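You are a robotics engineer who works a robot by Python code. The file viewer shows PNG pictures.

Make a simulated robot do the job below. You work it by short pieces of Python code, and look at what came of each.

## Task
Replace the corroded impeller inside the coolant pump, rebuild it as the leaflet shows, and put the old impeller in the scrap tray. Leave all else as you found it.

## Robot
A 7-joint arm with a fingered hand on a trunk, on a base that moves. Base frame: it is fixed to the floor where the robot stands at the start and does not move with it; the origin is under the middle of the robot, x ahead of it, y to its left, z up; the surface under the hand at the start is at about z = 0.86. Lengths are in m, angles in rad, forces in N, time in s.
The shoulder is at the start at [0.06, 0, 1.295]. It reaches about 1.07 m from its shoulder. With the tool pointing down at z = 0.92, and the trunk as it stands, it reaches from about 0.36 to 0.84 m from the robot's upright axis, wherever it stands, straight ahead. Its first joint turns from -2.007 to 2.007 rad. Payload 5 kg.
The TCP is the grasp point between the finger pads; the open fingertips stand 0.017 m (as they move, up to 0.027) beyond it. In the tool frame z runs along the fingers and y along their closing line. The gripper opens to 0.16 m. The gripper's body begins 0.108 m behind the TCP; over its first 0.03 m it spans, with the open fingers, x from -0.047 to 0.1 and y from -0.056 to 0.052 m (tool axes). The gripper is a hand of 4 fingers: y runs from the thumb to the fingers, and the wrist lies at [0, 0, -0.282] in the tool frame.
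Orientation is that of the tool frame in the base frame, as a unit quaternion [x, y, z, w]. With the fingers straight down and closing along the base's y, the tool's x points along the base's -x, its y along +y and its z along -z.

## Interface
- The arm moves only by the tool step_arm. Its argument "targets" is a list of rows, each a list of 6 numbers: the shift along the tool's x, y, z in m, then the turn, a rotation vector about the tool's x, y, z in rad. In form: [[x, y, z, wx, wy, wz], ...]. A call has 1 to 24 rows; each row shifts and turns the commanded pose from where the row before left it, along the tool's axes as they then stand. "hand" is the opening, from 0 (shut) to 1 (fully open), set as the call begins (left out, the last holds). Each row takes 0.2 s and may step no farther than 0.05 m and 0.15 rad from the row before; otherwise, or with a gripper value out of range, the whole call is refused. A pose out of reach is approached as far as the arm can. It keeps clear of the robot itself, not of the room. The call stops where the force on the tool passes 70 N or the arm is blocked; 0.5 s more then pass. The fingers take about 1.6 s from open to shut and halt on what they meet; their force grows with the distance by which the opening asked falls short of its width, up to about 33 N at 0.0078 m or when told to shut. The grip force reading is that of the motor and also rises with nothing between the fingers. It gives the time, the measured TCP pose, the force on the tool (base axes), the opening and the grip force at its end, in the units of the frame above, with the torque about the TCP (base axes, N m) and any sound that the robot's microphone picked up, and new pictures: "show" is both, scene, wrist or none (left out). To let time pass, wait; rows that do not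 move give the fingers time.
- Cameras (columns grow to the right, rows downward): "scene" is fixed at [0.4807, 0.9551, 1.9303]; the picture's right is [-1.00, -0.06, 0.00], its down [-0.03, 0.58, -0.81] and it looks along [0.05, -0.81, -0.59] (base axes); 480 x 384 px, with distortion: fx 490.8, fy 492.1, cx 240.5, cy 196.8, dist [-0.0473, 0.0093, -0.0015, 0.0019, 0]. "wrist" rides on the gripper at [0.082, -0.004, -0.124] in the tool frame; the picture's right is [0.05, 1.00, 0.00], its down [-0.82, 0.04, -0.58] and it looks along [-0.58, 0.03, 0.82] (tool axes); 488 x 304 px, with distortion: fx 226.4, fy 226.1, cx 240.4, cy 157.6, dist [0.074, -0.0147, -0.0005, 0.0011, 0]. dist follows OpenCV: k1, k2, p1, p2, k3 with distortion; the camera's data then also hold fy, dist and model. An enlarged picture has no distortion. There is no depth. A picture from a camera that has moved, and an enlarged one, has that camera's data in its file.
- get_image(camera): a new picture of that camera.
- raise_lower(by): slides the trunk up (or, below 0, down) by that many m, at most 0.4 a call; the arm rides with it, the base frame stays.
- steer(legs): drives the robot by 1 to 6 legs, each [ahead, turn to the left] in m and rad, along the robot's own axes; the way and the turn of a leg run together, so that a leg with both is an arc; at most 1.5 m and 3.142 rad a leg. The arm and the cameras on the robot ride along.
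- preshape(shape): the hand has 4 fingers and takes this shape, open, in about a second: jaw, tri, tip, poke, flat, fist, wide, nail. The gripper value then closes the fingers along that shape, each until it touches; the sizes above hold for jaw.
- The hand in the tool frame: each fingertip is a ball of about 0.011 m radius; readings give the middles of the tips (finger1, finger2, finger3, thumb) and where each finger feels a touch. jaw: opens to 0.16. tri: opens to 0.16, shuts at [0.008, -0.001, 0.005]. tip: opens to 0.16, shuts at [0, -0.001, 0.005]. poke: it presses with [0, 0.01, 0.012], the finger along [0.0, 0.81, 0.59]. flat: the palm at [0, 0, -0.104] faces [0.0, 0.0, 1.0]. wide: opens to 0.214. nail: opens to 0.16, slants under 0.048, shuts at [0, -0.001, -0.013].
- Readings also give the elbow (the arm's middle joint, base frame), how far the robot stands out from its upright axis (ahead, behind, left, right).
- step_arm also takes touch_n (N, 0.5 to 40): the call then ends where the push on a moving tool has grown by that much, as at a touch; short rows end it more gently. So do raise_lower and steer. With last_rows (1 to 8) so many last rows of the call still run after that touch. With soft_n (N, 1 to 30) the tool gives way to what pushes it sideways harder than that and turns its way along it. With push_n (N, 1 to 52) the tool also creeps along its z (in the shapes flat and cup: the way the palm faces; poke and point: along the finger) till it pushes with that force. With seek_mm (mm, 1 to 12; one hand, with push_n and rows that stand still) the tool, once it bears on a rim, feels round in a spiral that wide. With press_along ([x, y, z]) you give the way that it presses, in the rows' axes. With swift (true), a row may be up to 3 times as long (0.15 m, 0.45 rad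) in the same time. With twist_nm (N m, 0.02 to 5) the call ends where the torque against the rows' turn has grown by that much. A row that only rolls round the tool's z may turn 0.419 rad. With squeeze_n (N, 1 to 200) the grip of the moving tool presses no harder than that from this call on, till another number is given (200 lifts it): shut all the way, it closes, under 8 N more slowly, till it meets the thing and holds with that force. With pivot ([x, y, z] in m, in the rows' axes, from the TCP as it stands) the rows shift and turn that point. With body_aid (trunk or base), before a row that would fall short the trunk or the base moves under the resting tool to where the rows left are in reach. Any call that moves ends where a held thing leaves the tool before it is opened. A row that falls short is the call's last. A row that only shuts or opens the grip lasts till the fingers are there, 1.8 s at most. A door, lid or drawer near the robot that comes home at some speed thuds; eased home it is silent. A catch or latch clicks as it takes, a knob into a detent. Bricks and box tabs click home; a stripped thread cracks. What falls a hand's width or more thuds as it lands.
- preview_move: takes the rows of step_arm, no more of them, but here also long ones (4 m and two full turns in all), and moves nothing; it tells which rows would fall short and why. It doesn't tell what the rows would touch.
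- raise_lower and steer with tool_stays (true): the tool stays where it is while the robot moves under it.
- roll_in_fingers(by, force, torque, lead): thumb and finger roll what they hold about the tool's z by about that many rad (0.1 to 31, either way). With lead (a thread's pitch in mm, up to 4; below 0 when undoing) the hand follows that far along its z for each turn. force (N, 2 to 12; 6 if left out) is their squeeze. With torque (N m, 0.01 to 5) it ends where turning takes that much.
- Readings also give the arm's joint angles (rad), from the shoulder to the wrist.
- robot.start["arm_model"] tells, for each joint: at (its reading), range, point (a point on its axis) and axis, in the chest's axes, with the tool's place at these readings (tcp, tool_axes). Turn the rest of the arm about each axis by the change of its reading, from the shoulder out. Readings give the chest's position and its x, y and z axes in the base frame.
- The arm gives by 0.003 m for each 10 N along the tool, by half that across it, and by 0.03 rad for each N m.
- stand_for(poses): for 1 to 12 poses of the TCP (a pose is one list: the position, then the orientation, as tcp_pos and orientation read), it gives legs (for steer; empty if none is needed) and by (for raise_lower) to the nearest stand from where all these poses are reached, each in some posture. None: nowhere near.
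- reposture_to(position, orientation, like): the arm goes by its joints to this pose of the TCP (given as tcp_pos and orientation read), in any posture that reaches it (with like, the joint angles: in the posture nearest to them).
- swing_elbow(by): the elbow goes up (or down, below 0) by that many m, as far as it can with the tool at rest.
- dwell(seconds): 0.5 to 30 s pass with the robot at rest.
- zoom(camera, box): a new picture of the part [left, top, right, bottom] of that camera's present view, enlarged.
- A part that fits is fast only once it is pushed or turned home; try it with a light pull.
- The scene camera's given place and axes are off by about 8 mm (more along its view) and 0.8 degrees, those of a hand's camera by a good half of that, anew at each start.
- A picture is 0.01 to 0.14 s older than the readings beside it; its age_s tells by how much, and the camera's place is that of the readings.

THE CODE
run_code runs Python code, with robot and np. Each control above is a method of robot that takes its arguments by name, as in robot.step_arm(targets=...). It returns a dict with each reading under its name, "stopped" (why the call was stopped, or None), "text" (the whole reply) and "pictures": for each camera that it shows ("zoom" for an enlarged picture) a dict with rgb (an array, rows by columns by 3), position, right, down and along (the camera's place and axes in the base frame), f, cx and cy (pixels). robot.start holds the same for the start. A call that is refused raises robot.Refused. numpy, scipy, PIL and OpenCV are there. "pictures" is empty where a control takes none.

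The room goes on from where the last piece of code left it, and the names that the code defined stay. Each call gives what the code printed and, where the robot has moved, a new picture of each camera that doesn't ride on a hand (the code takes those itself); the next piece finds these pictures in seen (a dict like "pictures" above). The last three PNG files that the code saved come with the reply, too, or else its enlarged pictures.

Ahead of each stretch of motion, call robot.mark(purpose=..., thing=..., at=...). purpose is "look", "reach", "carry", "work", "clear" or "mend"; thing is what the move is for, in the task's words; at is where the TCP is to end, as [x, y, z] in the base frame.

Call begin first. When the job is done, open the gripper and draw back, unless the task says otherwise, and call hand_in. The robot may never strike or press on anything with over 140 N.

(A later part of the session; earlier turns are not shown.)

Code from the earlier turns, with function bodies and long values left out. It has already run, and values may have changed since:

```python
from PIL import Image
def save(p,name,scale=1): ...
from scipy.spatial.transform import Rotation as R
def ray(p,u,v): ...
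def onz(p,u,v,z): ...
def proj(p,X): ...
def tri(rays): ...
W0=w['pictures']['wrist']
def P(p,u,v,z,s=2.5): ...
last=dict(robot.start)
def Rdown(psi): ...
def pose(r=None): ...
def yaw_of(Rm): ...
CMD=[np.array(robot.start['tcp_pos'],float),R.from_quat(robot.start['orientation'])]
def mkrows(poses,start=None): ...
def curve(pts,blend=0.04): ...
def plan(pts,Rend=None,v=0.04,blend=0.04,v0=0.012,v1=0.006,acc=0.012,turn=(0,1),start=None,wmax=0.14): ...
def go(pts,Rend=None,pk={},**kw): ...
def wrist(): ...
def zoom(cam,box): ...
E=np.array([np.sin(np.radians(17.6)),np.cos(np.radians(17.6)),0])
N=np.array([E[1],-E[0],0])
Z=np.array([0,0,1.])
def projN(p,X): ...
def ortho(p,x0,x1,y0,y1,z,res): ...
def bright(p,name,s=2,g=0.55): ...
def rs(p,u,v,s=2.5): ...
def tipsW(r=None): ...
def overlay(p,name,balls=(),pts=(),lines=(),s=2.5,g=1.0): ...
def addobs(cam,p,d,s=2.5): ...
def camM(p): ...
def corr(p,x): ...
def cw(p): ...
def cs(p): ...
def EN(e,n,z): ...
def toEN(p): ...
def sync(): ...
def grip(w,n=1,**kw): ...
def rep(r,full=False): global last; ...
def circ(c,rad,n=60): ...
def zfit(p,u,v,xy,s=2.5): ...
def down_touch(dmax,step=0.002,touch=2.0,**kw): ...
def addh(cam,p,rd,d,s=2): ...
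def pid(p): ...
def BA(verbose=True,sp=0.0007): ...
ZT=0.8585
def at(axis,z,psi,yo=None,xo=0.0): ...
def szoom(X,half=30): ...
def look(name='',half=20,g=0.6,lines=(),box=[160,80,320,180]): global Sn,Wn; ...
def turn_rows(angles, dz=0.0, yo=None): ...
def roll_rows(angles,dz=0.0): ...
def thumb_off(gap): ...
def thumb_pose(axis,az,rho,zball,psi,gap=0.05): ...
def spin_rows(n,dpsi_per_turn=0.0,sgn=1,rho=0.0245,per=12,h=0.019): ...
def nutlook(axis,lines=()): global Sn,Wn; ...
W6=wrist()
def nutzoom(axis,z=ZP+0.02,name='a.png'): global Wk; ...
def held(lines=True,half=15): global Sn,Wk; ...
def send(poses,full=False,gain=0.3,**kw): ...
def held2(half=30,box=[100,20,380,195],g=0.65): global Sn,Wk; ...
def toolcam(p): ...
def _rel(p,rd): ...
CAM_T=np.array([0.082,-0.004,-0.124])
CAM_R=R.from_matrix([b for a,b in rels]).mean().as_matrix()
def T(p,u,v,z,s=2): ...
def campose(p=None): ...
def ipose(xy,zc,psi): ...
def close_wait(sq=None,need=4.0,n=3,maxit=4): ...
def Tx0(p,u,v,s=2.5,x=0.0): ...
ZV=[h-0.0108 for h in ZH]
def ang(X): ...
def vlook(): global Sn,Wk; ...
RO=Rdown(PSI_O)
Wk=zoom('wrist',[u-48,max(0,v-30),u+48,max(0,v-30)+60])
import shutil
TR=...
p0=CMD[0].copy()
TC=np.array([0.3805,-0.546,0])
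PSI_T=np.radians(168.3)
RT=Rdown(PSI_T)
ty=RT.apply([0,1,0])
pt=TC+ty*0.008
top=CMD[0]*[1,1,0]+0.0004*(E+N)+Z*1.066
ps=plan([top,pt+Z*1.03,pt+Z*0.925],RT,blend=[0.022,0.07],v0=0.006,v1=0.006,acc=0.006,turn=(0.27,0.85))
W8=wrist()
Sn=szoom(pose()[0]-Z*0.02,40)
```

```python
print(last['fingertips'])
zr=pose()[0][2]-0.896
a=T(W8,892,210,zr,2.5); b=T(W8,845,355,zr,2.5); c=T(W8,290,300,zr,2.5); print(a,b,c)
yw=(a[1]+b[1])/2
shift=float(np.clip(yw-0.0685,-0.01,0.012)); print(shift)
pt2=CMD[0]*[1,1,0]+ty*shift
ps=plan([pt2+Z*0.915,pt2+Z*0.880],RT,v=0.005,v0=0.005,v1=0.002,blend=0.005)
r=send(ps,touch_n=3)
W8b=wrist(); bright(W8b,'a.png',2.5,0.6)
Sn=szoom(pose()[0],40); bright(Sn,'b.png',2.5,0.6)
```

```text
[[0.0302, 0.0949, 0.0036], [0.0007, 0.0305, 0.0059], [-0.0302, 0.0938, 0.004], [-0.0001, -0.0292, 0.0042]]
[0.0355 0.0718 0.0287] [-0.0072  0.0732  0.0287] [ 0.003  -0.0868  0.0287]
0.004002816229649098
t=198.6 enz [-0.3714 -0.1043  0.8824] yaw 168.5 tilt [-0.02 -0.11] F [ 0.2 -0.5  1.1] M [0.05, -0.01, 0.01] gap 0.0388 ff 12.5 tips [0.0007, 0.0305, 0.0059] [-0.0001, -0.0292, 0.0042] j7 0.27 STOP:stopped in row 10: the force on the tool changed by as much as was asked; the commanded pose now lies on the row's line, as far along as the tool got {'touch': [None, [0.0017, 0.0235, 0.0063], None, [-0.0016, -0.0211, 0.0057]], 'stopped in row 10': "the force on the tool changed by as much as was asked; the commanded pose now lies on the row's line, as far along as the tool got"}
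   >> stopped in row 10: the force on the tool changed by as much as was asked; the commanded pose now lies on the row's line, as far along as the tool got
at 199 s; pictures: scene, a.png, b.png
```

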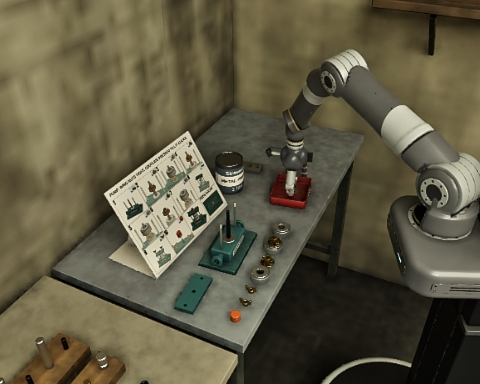

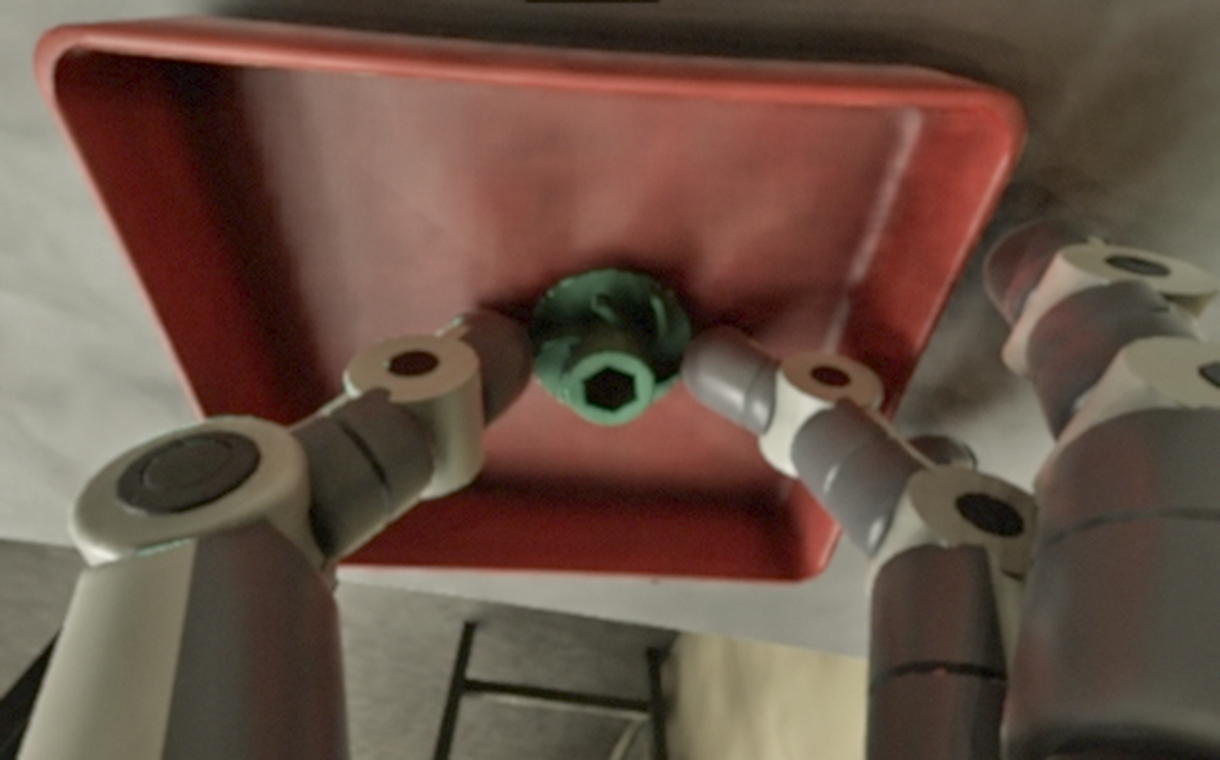

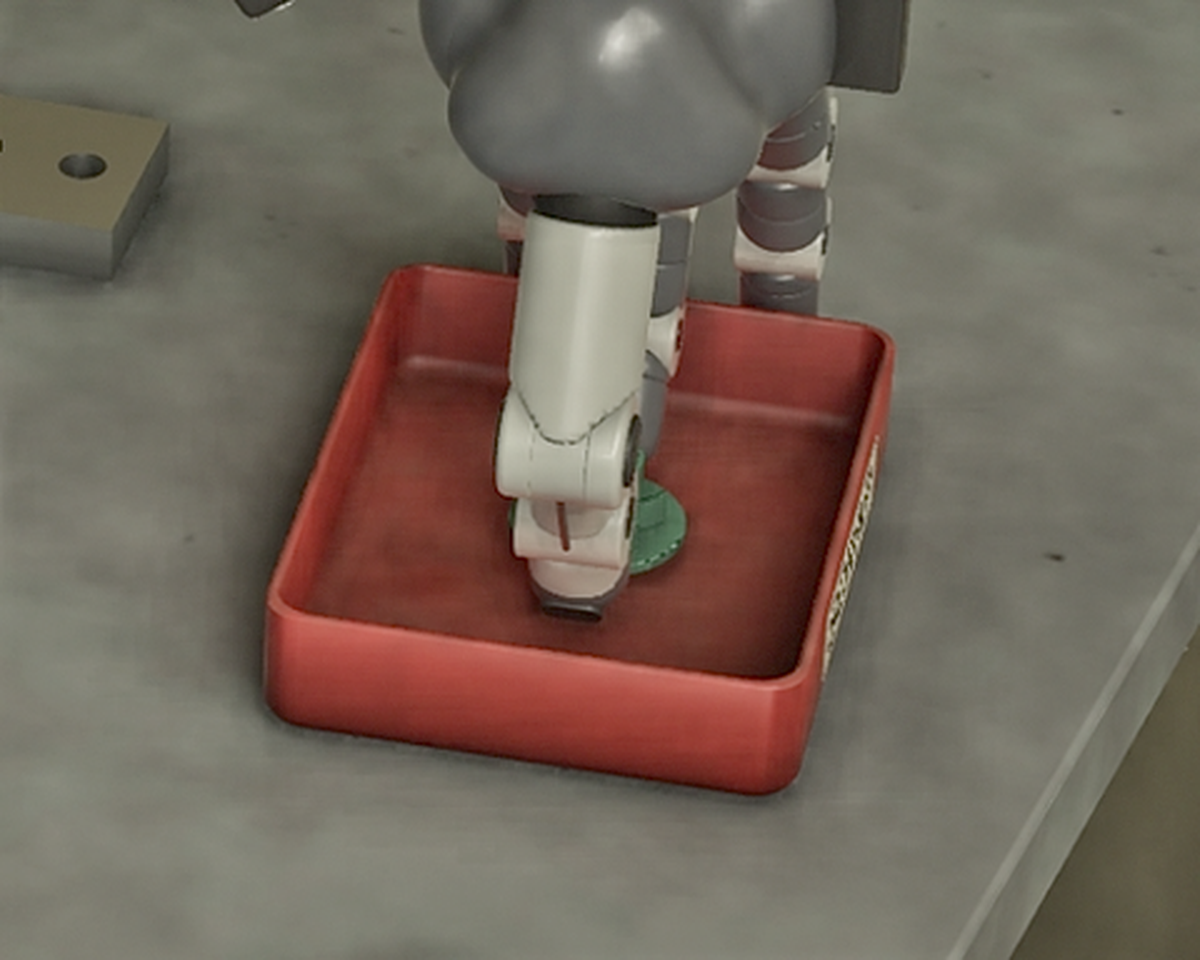

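```python
robot.mark(purpose='clear',thing='corroded impeller',at=list(CMD[0]+Z*0.1))
r=grip(0.052,2)
print([P(cw(W8),u,v,0) for u,v in ((473,612),(655,640),(712,556))])
print(P(cw(W6),748,600,0))
Wz=zoom('wrist',[130,215,300,304]); bright(Wz,'a.png',2.5,0.5)
Wz=zoom('wrist',[160,85,320,185]); bright(Wz,'b.png',2,0.6)
```

```text
t=200.3 enz [-0.3713 -0.1044  0.882 ] yaw 168.5 tilt [-0.16 -0.2 ] F [ 0.5 -0.1  0.8] M [0.01, 0.02, 0.03] gap 0.0451 ff 0.0 tips [0.0, 0.0259, 0.004] [0.0001, -0.0347, 0.0034] j7 0.27  {'touch': [None, [0.0019, 0.0186, 0.0051], None, [-0.0016, -0.0236, 0.0051]]}
[array([-1.0353,  0.0634,  0.    ]), array([-1.2742, -0.4744,  0.    ]), array([-0.8846, -0.6753,  0.    ])]
[-1.0387  0.0499  0.    ]
at 200 s; pictures: scene, a.png, b.png
```

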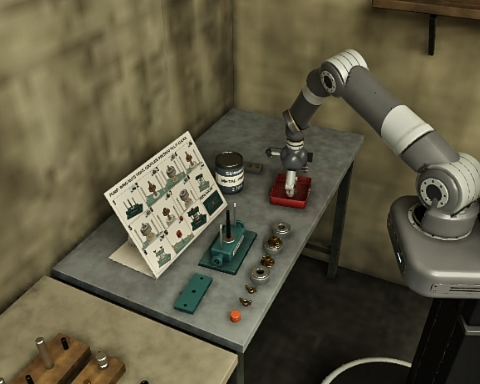

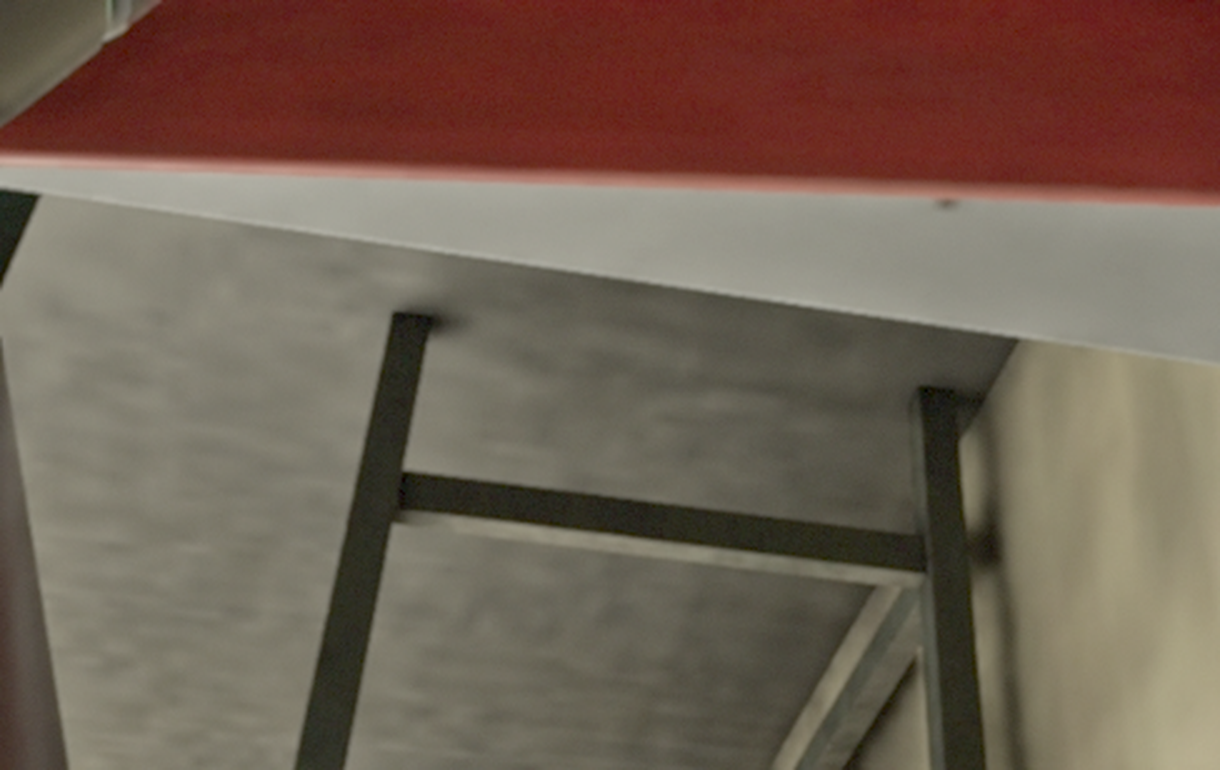

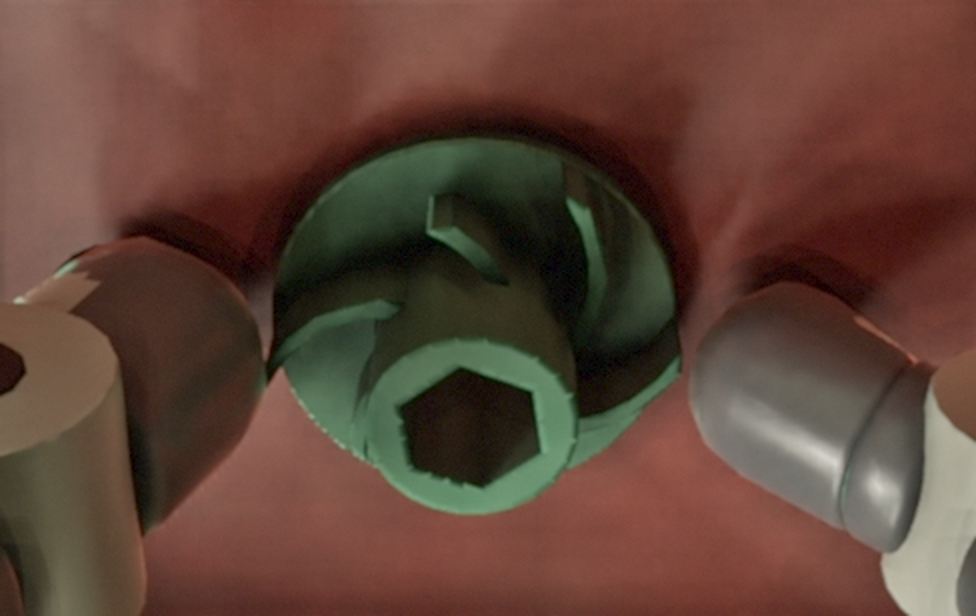

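```python
def Rlook(az,tilt): return Rdown(np.radians(az))*R.from_rotvec([0,-np.radians(tilt),0])
RL=Rlook(172,52); print(RL.apply([0,0,1]))
pl=np.array([0.33,-0.52,1.36])
ps=plan([CMD[0]+Z*0.16,pl],RL,blend=0.08,turn=(0.2,1),v0=0.006)
pv=robot.preview_move(targets=mkrows(ps)); print(len(ps),pv['text'])
if pv['text'].startswith('every row'):
    robot.mark(purpose='look',thing='new impeller',at=list(pl))
    r=send(ps); print(r['joint angles'])
    L1=wrist(); Image.fromarray((255*(L1['rgb'][::-1,::-1]/255.)**0.7).astype(np.uint8)).resize((1220,760),Image.LANCZOS).save('a.png')
```

```text
[-0.7803  0.1097 -0.6157]
15 would fall short: row 14, 15 (row 14: joint 6 at its end (1 is at the shoulder); short by 0.023 m and 0.052 rad; the last pose is in reach with the trunk moved by 0.05 m; with body_aid the robot looks for a place from which the rows are in reach)
fingertips at the last pose, as now bent (base frame): [[0.34, -0.642, 1.345], [0.32, -0.549, 1.357], [0.301, -0.635, 1.39], [0.332, -0.48, 1.358]]
at 200 s; pictures: scene
```

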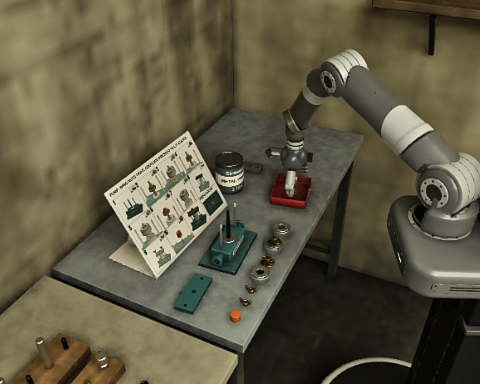

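```python
for pl,tl in (([0.26,-0.52,1.30],48),([0.28,-0.50,1.28],45),([0.3,-0.5,1.25],42)):
    pl=np.array(pl); RL=Rlook(172,tl)
    ps=plan([CMD[0]+Z*0.16,pl],RL,blend=0.08,turn=(0.2,1),v0=0.006)
    pv=robot.preview_move(targets=mkrows(ps)); print(len(ps),pv['text'][:200])
    if pv['text'].startswith('every row'): break
def flip(p,name,s=2.5,g=0.7):
    a=(255*(p['rgb'][::-1,::-1]/255.)**g).astype(np.uint8); save({'rgb':a},name,s)
if pv['text'].startswith('every row'):
    robot.mark(purpose='look',thing='new impeller',at=list(pl))
    r=send(ps); print(r['joint angles'])
    L1=wrist(); flip(L1,'a.png')
```

```text
14 every row is in reach
fingertips at the last pose, as now bent (base frame): [[0.271, -0.642, 1.286], [0.251, -0.55, 1.296], [0.229, -0.634, 1.329], [0.262, -0.48, 1.297]]
t=203.8 enz [-0.3675 -0.2295  1.2986] yaw 171.7 tilt [ -6.9  -41.62] F [-0.2  0.8  0.6] M [-0.02, -0.04, -0.01] gap 0.0531 ff 0.2 tips [0.0005, 0.0363, 0.006] [0.0, -0.039, 0.0033] j7 -0.32  {}
[0.565, 0.841, -0.726, 1.089, -1.011, 2.262, -0.321]
at 204 s; pictures: scene, a.png
```

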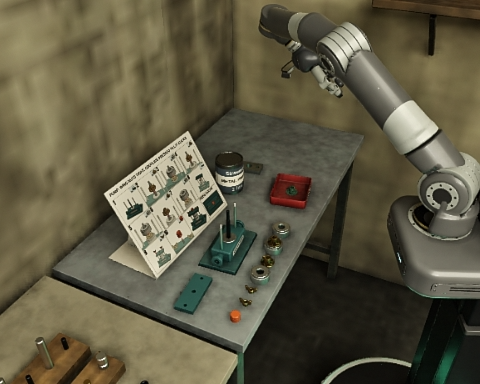

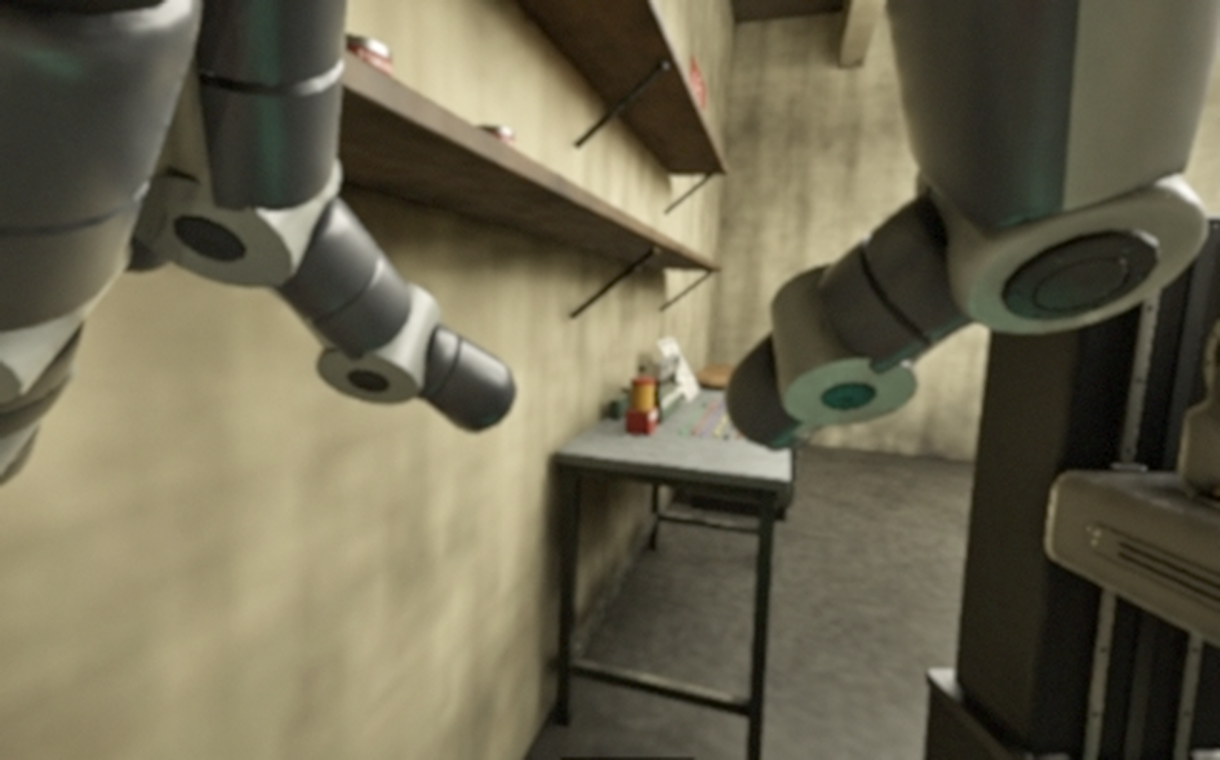

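```python
Za=zoom('wrist',[167,108,271,173]); flip(Za,'a.png')
Zb=zoom('wrist',[180,190,360,303]); flip(Zb,'b.png')
Zd=zoom('scene',[225,100,375,220]); bright(Zd,'c.png',2.5,0.6)
```

```text
at 204 s; pictures: a.png, b.png, c.png
```

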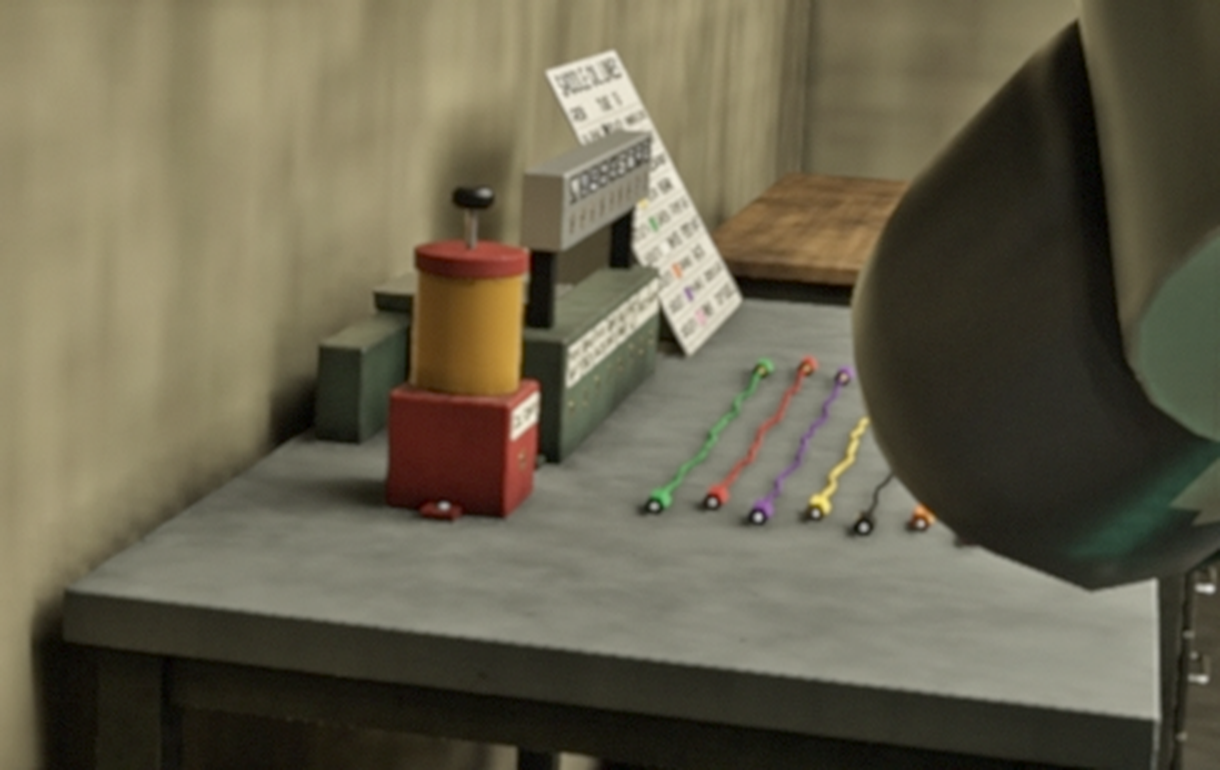

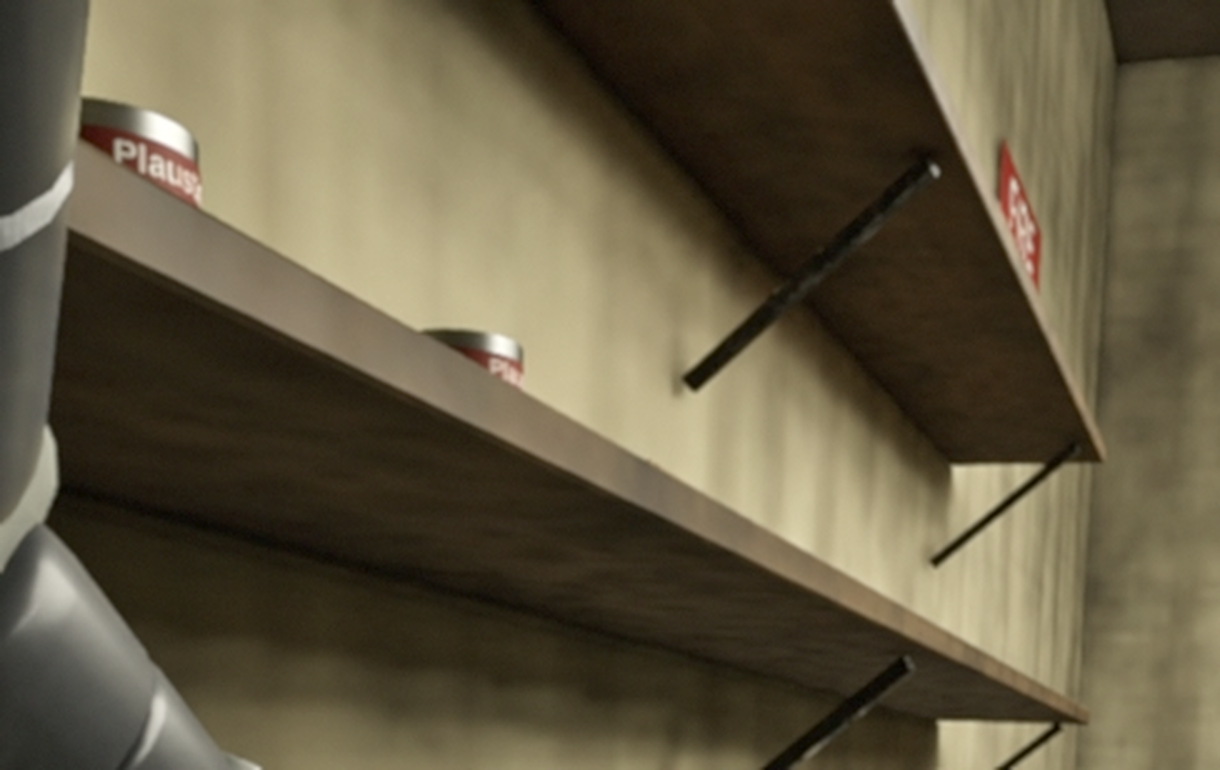

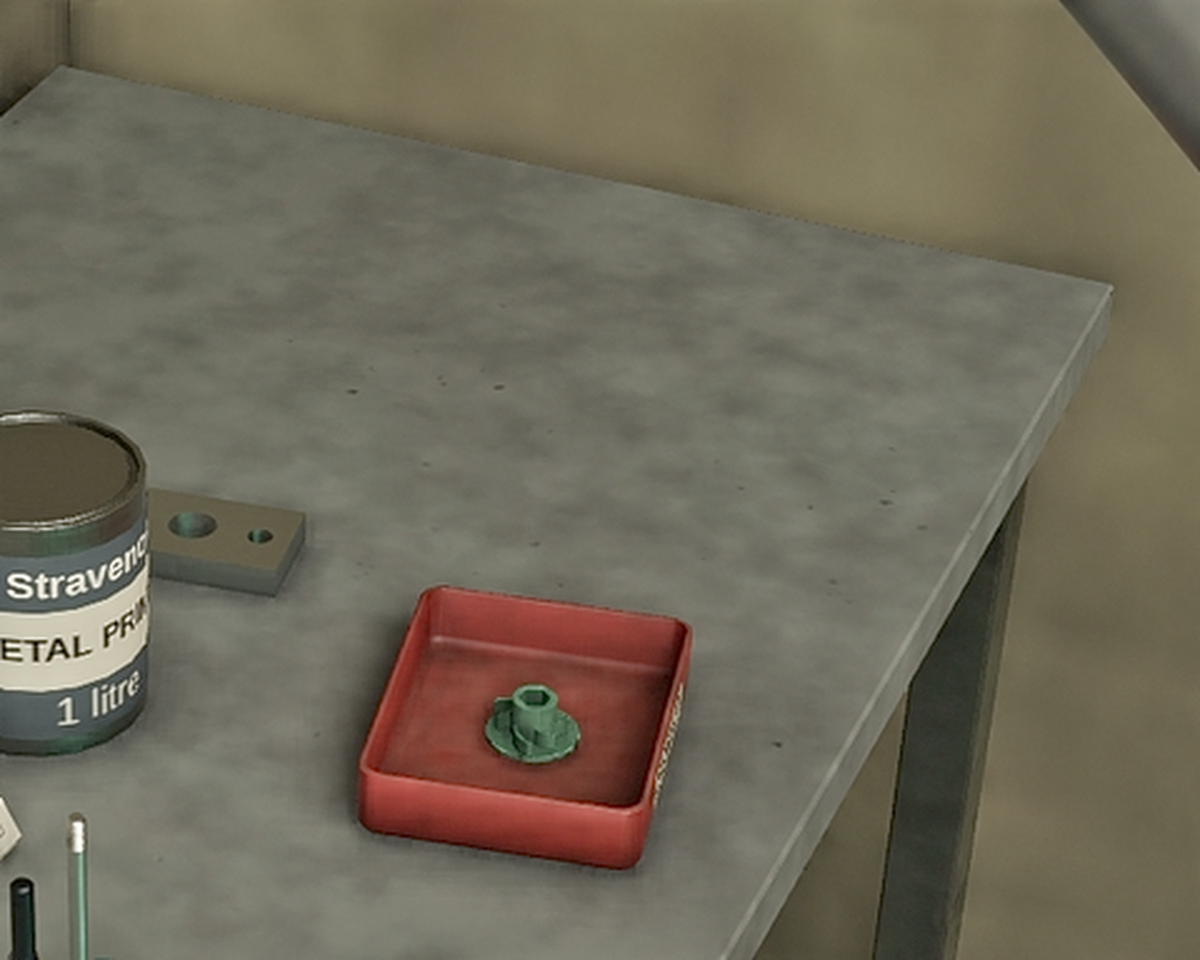

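```python
S=robot.get_image(camera='scene')['pictures']['scene']; save(S,'a.png',2.5)
W=wrist(); flip(W,'b.png')
print(last['text'])
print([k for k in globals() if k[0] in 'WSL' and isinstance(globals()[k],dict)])
```

```text
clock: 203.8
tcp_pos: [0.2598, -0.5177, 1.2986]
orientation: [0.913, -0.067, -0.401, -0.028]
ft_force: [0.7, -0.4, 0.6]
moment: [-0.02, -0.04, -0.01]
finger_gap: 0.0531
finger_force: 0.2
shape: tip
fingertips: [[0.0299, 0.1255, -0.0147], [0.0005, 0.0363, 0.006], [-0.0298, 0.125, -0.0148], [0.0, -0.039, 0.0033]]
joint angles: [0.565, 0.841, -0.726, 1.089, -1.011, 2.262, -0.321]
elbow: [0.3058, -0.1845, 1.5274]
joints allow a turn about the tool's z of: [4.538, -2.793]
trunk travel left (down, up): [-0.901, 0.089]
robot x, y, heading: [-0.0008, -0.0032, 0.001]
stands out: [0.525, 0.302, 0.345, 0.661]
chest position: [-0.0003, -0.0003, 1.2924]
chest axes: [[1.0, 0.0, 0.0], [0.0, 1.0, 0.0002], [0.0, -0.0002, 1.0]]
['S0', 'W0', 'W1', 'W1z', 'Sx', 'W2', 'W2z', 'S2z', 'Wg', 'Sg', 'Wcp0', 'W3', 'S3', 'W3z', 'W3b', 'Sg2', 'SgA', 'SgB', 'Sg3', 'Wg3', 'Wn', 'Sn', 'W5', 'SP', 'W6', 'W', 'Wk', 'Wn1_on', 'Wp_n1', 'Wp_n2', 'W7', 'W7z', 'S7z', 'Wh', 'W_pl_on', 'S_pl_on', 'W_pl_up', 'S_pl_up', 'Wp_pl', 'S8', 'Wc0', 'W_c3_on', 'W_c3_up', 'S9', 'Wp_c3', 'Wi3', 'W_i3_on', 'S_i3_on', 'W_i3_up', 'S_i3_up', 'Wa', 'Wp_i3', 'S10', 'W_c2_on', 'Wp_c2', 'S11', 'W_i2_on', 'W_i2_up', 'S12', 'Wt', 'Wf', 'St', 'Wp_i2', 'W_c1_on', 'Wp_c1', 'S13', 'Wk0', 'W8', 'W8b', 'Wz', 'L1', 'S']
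at 204 s; pictures: a.png, b.png
```

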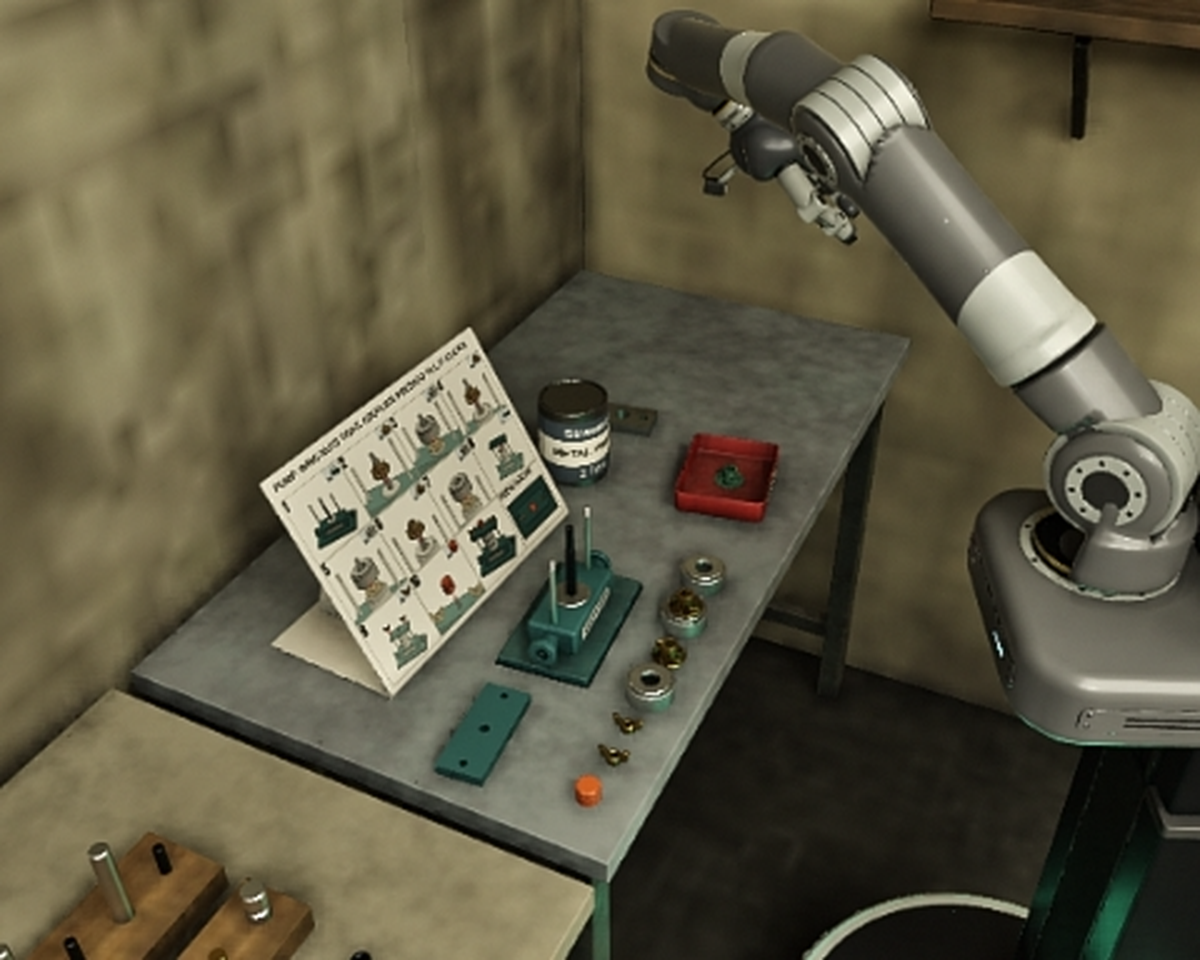

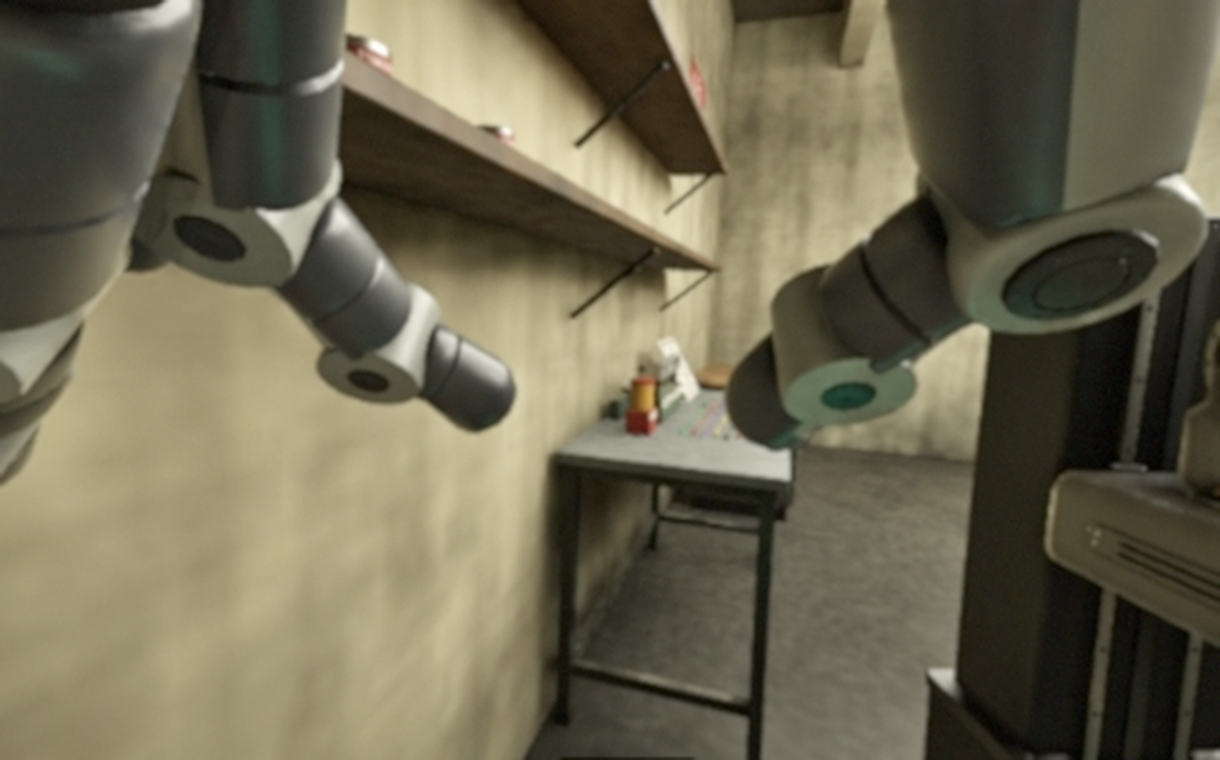

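```python
Za=zoom('scene',[190,180,235,220]); save(Za,'a.png',2); print(Za['rgb'].shape)
Zb=zoom('scene',[100,125,235,285]); save(Zb,'b.png',2)
Zc=zoom('scene',[205,140,285,205]); save(Zc,'c.png',2)
```

```text
(384, 480, 3)
at 204 s; pictures: a.png, b.png, c.png
```

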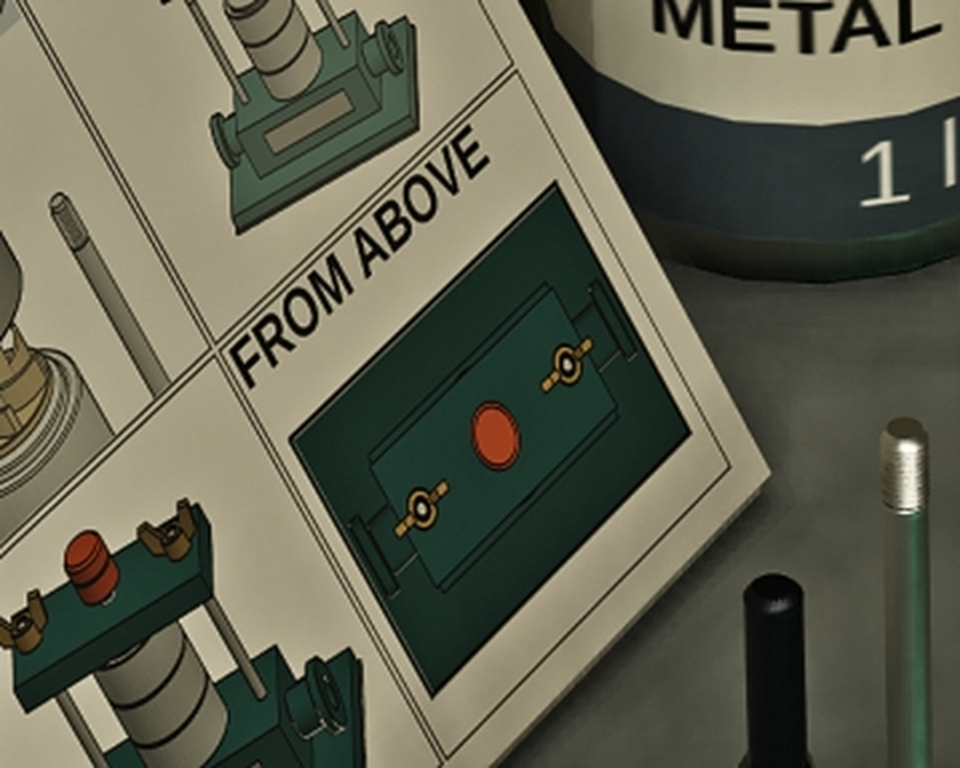

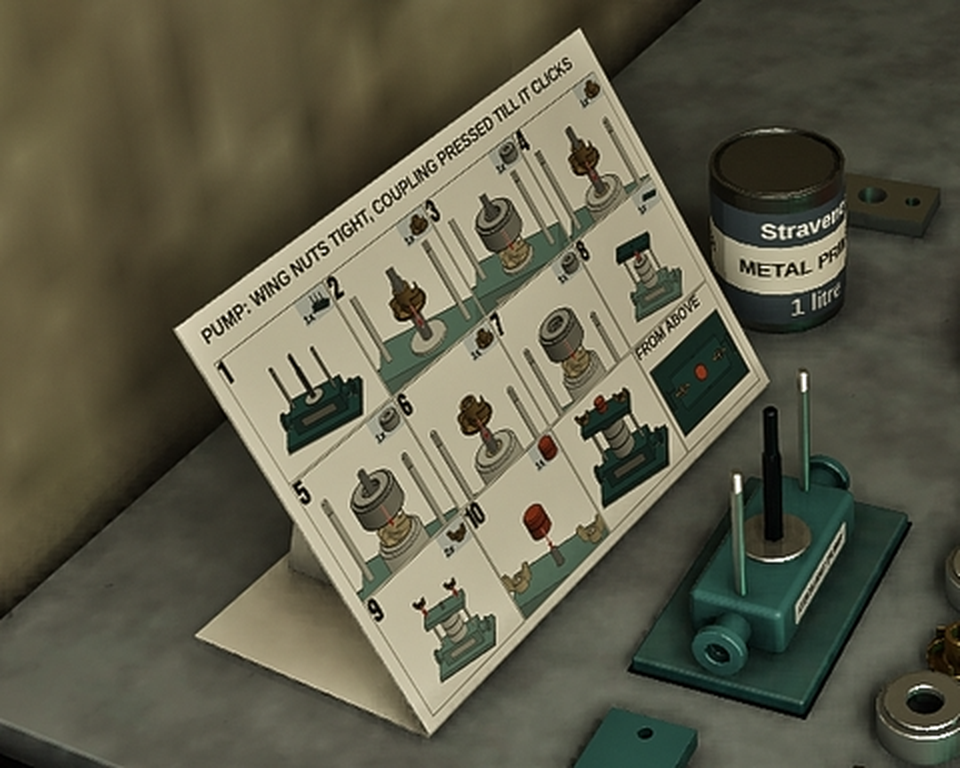

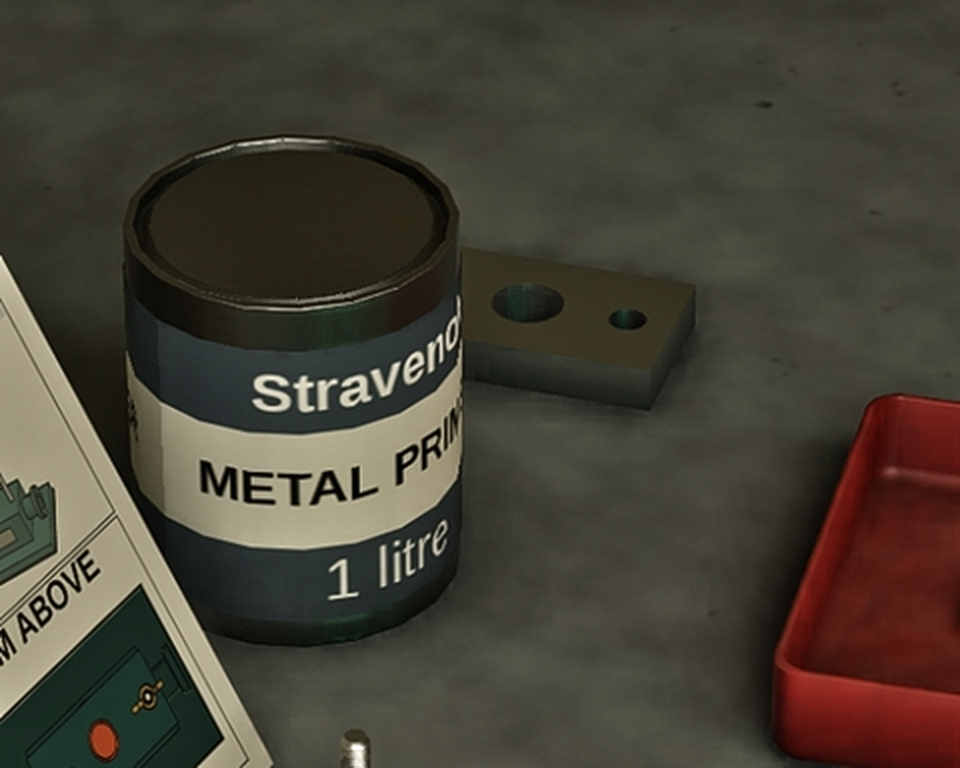

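```python
flip(W8,'a.png'); flip(W8b,'b.png'); flip(W0,'c.png')
for n in ['W0','W8','W8b','Wz','L1']:
    p=globals()[n]; print(n,p['position'].round(3),p['along'].round(2))
print(robot.start.keys())
print(robot.start['text'][:3000] if 'text' in robot.start else '')
```

```text
W0 [ 0.206 -0.567  1.272] [ 0.58  0.03 -0.82]
W8 [ 0.46  -0.565  1.049] [-0.57  0.08 -0.81]
W8b [ 0.458 -0.57   1.007] [-0.57  0.09 -0.82]
Wz [ 0.46  -0.57   1.007] [-0.57  0.08 -0.82]
L1 [ 0.404 -0.535  1.322] [-0.99  0.11 -0.13]
dict_keys(['stopped', 'text', 'clock', 'tcp_pos', 'orientation', 'ft_force', 'moment', 'finger_gap', 'finger_force', 'shape', 'fingertips', 'joint angles', 'elbow', 'trunk travel left (down, up)', 'robot x, y, heading', 'stands out', 'chest position', 'chest axes', 'pictures', 'arm_model'])
clock: 0.0
tcp_pos: [0.2877, -0.5655, 1.1483]
orientation: [0.0, 1.0, 0.0, 0.001]
ft_force: [-0.5, -0.3, -0.4]
moment: [0.01, 0.02, 0.01]
finger_gap: 0.1599
finger_force: 0.1
shape: jaw
fingertips: [[0.0302, 0.09, 0.0074], [-0.0002, 0.0905, 0.0069], [-0.0295, 0.0897, 0.0074], [0.0003, -0.0924, 0.0035]]
joint angles: [0.702, 0.705, -0.724, 1.508, 0.129, 1.318, 2.815]
elbow: [0.2527, -0.1955, 1.5703]
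trunk travel left (down, up): [-0.904, 0.086]
robot x, y, heading: [-0.0008, -0.0032, 0.001]
stands out: [0.349, 0.302, 0.345, 0.672]
chest position: [0.0011, -0.0008, 1.294]
chest axes: [[1.0, 0.0, 0.0], [0.0, 1.0, 0.0001], [0.0, -0.0001, 1.0]]
at 204 s; pictures: a.png, b.png, c.png
```

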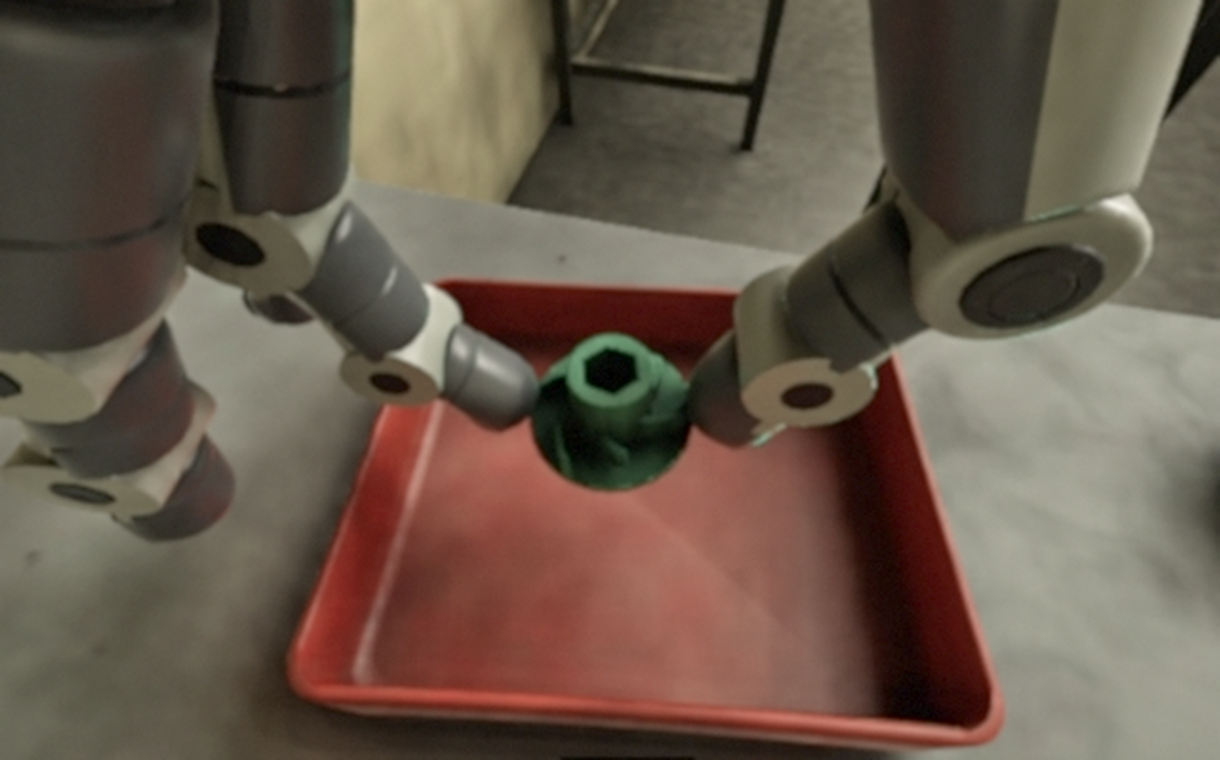

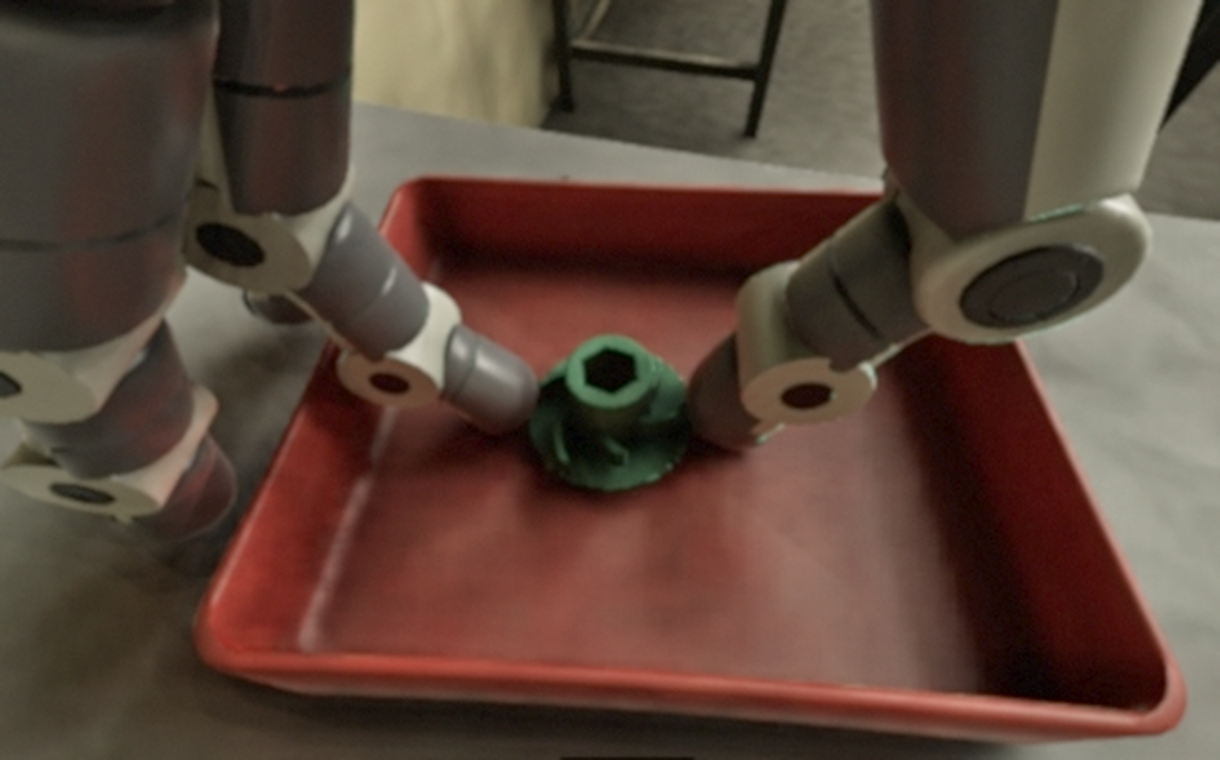

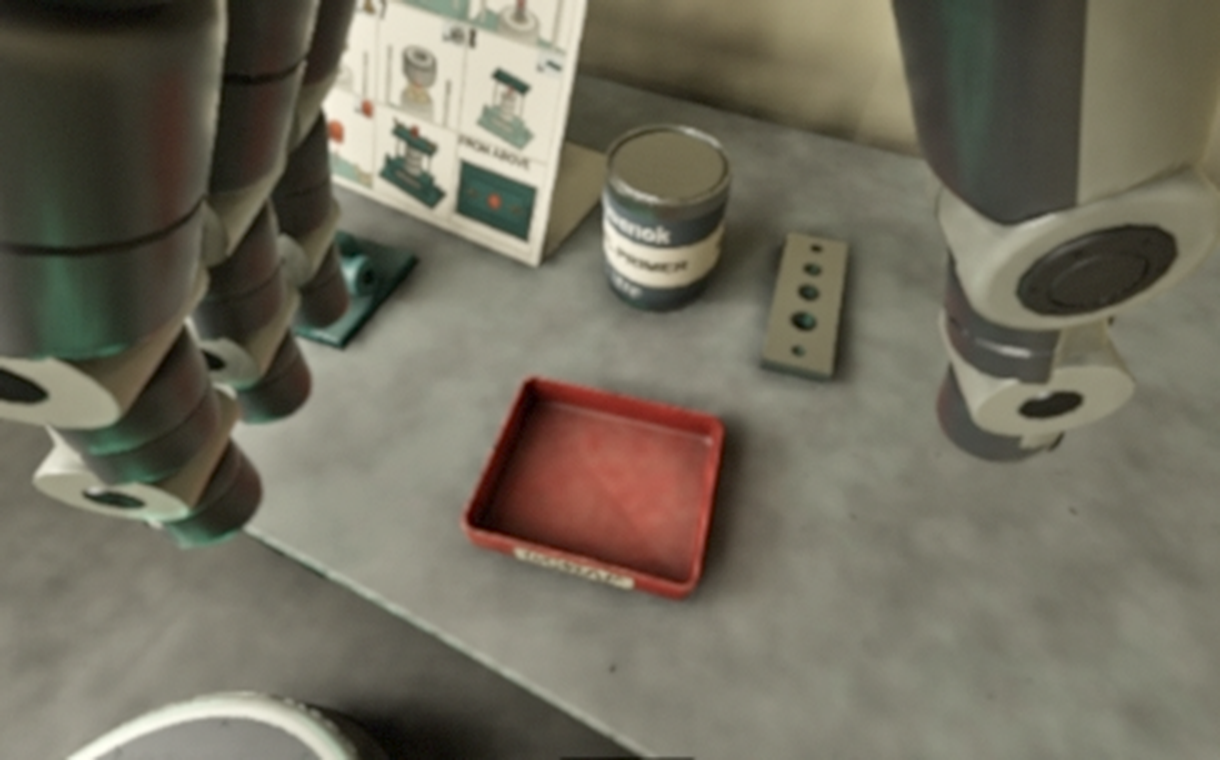

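```python
s=cs(S)
bl=P(s,392,695,ZT); br=P(s,568,512,ZT); print('bottom',bl.round(3),br.round(3),np.linalg.norm(bl-br))
d=(br-bl)/np.linalg.norm(br-bl)
for nm,(u,v),b in [('tl',(262,485),bl),('tr',(470,328),br)]:
    o,dd=rs(s,u,v); t=((b-o)@d)/(dd@d); print(nm,(o+t*dd).round(3))
for nm,uv in dict(stand=(273,643),backL=(133,672),backR=(583,270),frontR=(910,340),frontL=(610,868)).items(): print(nm,P(s,*uv,ZT).round(3))
def prev(p,Rm):
    r=robot.preview_move(targets=mkrows([(np.array(p,float),Rm)])); print(r['text'][:600]); 
for p,Rm in [((0.80,-0.56,1.27),Rlook(160,-35)),((0.80,-0.58,1.28),Rlook(150,-35))]:
    prev(p,Rm); print('cam',(np.array(p)+Rm.apply(CAM_T)).round(3),Rm.apply(CAM_R[:,2]).round(2))
```

```text
bottom [ 0.799 -0.098  0.858] [ 0.614 -0.477  0.858] 0.4215565702456618
tl [ 0.933 -0.164  1.119]
tr [ 0.748 -0.543  1.12 ]
stand [ 0.969 -0.182  0.858]
backL [ 1.131 -0.12   0.858]
backR [ 0.646 -1.276  0.858]
frontR [ 0.043 -1.016  0.858]
frontL [0.523 0.14  0.858]
would fall short: row 1 (row 1: the arm is stretched; short by 0.246 m and 0.646 rad; no clear posture reaches the last pose from here; it does with the base 0.2 m ahead and 0.0 to the left; it does with the tool turned by [-0.175, -0.489, 0.0] rad about the base axes; with body_aid the robot looks for a place from which the rows are in reach)
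fingertips at the last pose, as now bent (base frame): [[0.771, -0.682, 1.3], [0.79, -0.595, 1.265], [0.725, -0.665, 1.265], [0.815, -0.523, 1.267]]
cam [ 0.798 -0.555  1.419] [-0.01 -0.03 -1.  ]
would fall short: row 1 (row 1: the arm is stretched; short by 0.297 m and 0.803 rad; no clear posture reaches the last pose from here; it does with the base 0.2 m ahead and 0.0 to the left; it does with the tool turned by [-0.262, -0.454, 0.0] rad about the base axes; with body_aid the robot looks for a place from which the rows are in reach)
fingertips at the last pose, as now bent (base frame): [[0.75, -0.695, 1.31], [0.783, -0.613, 1.275], [0.708, -0.671, 1.275], [0.821, -0.547, 1.277]]
cam [ 0.799 -0.575  1.429] [-0.02 -0.02 -1.  ]
at 204 s; pictures: scene
```

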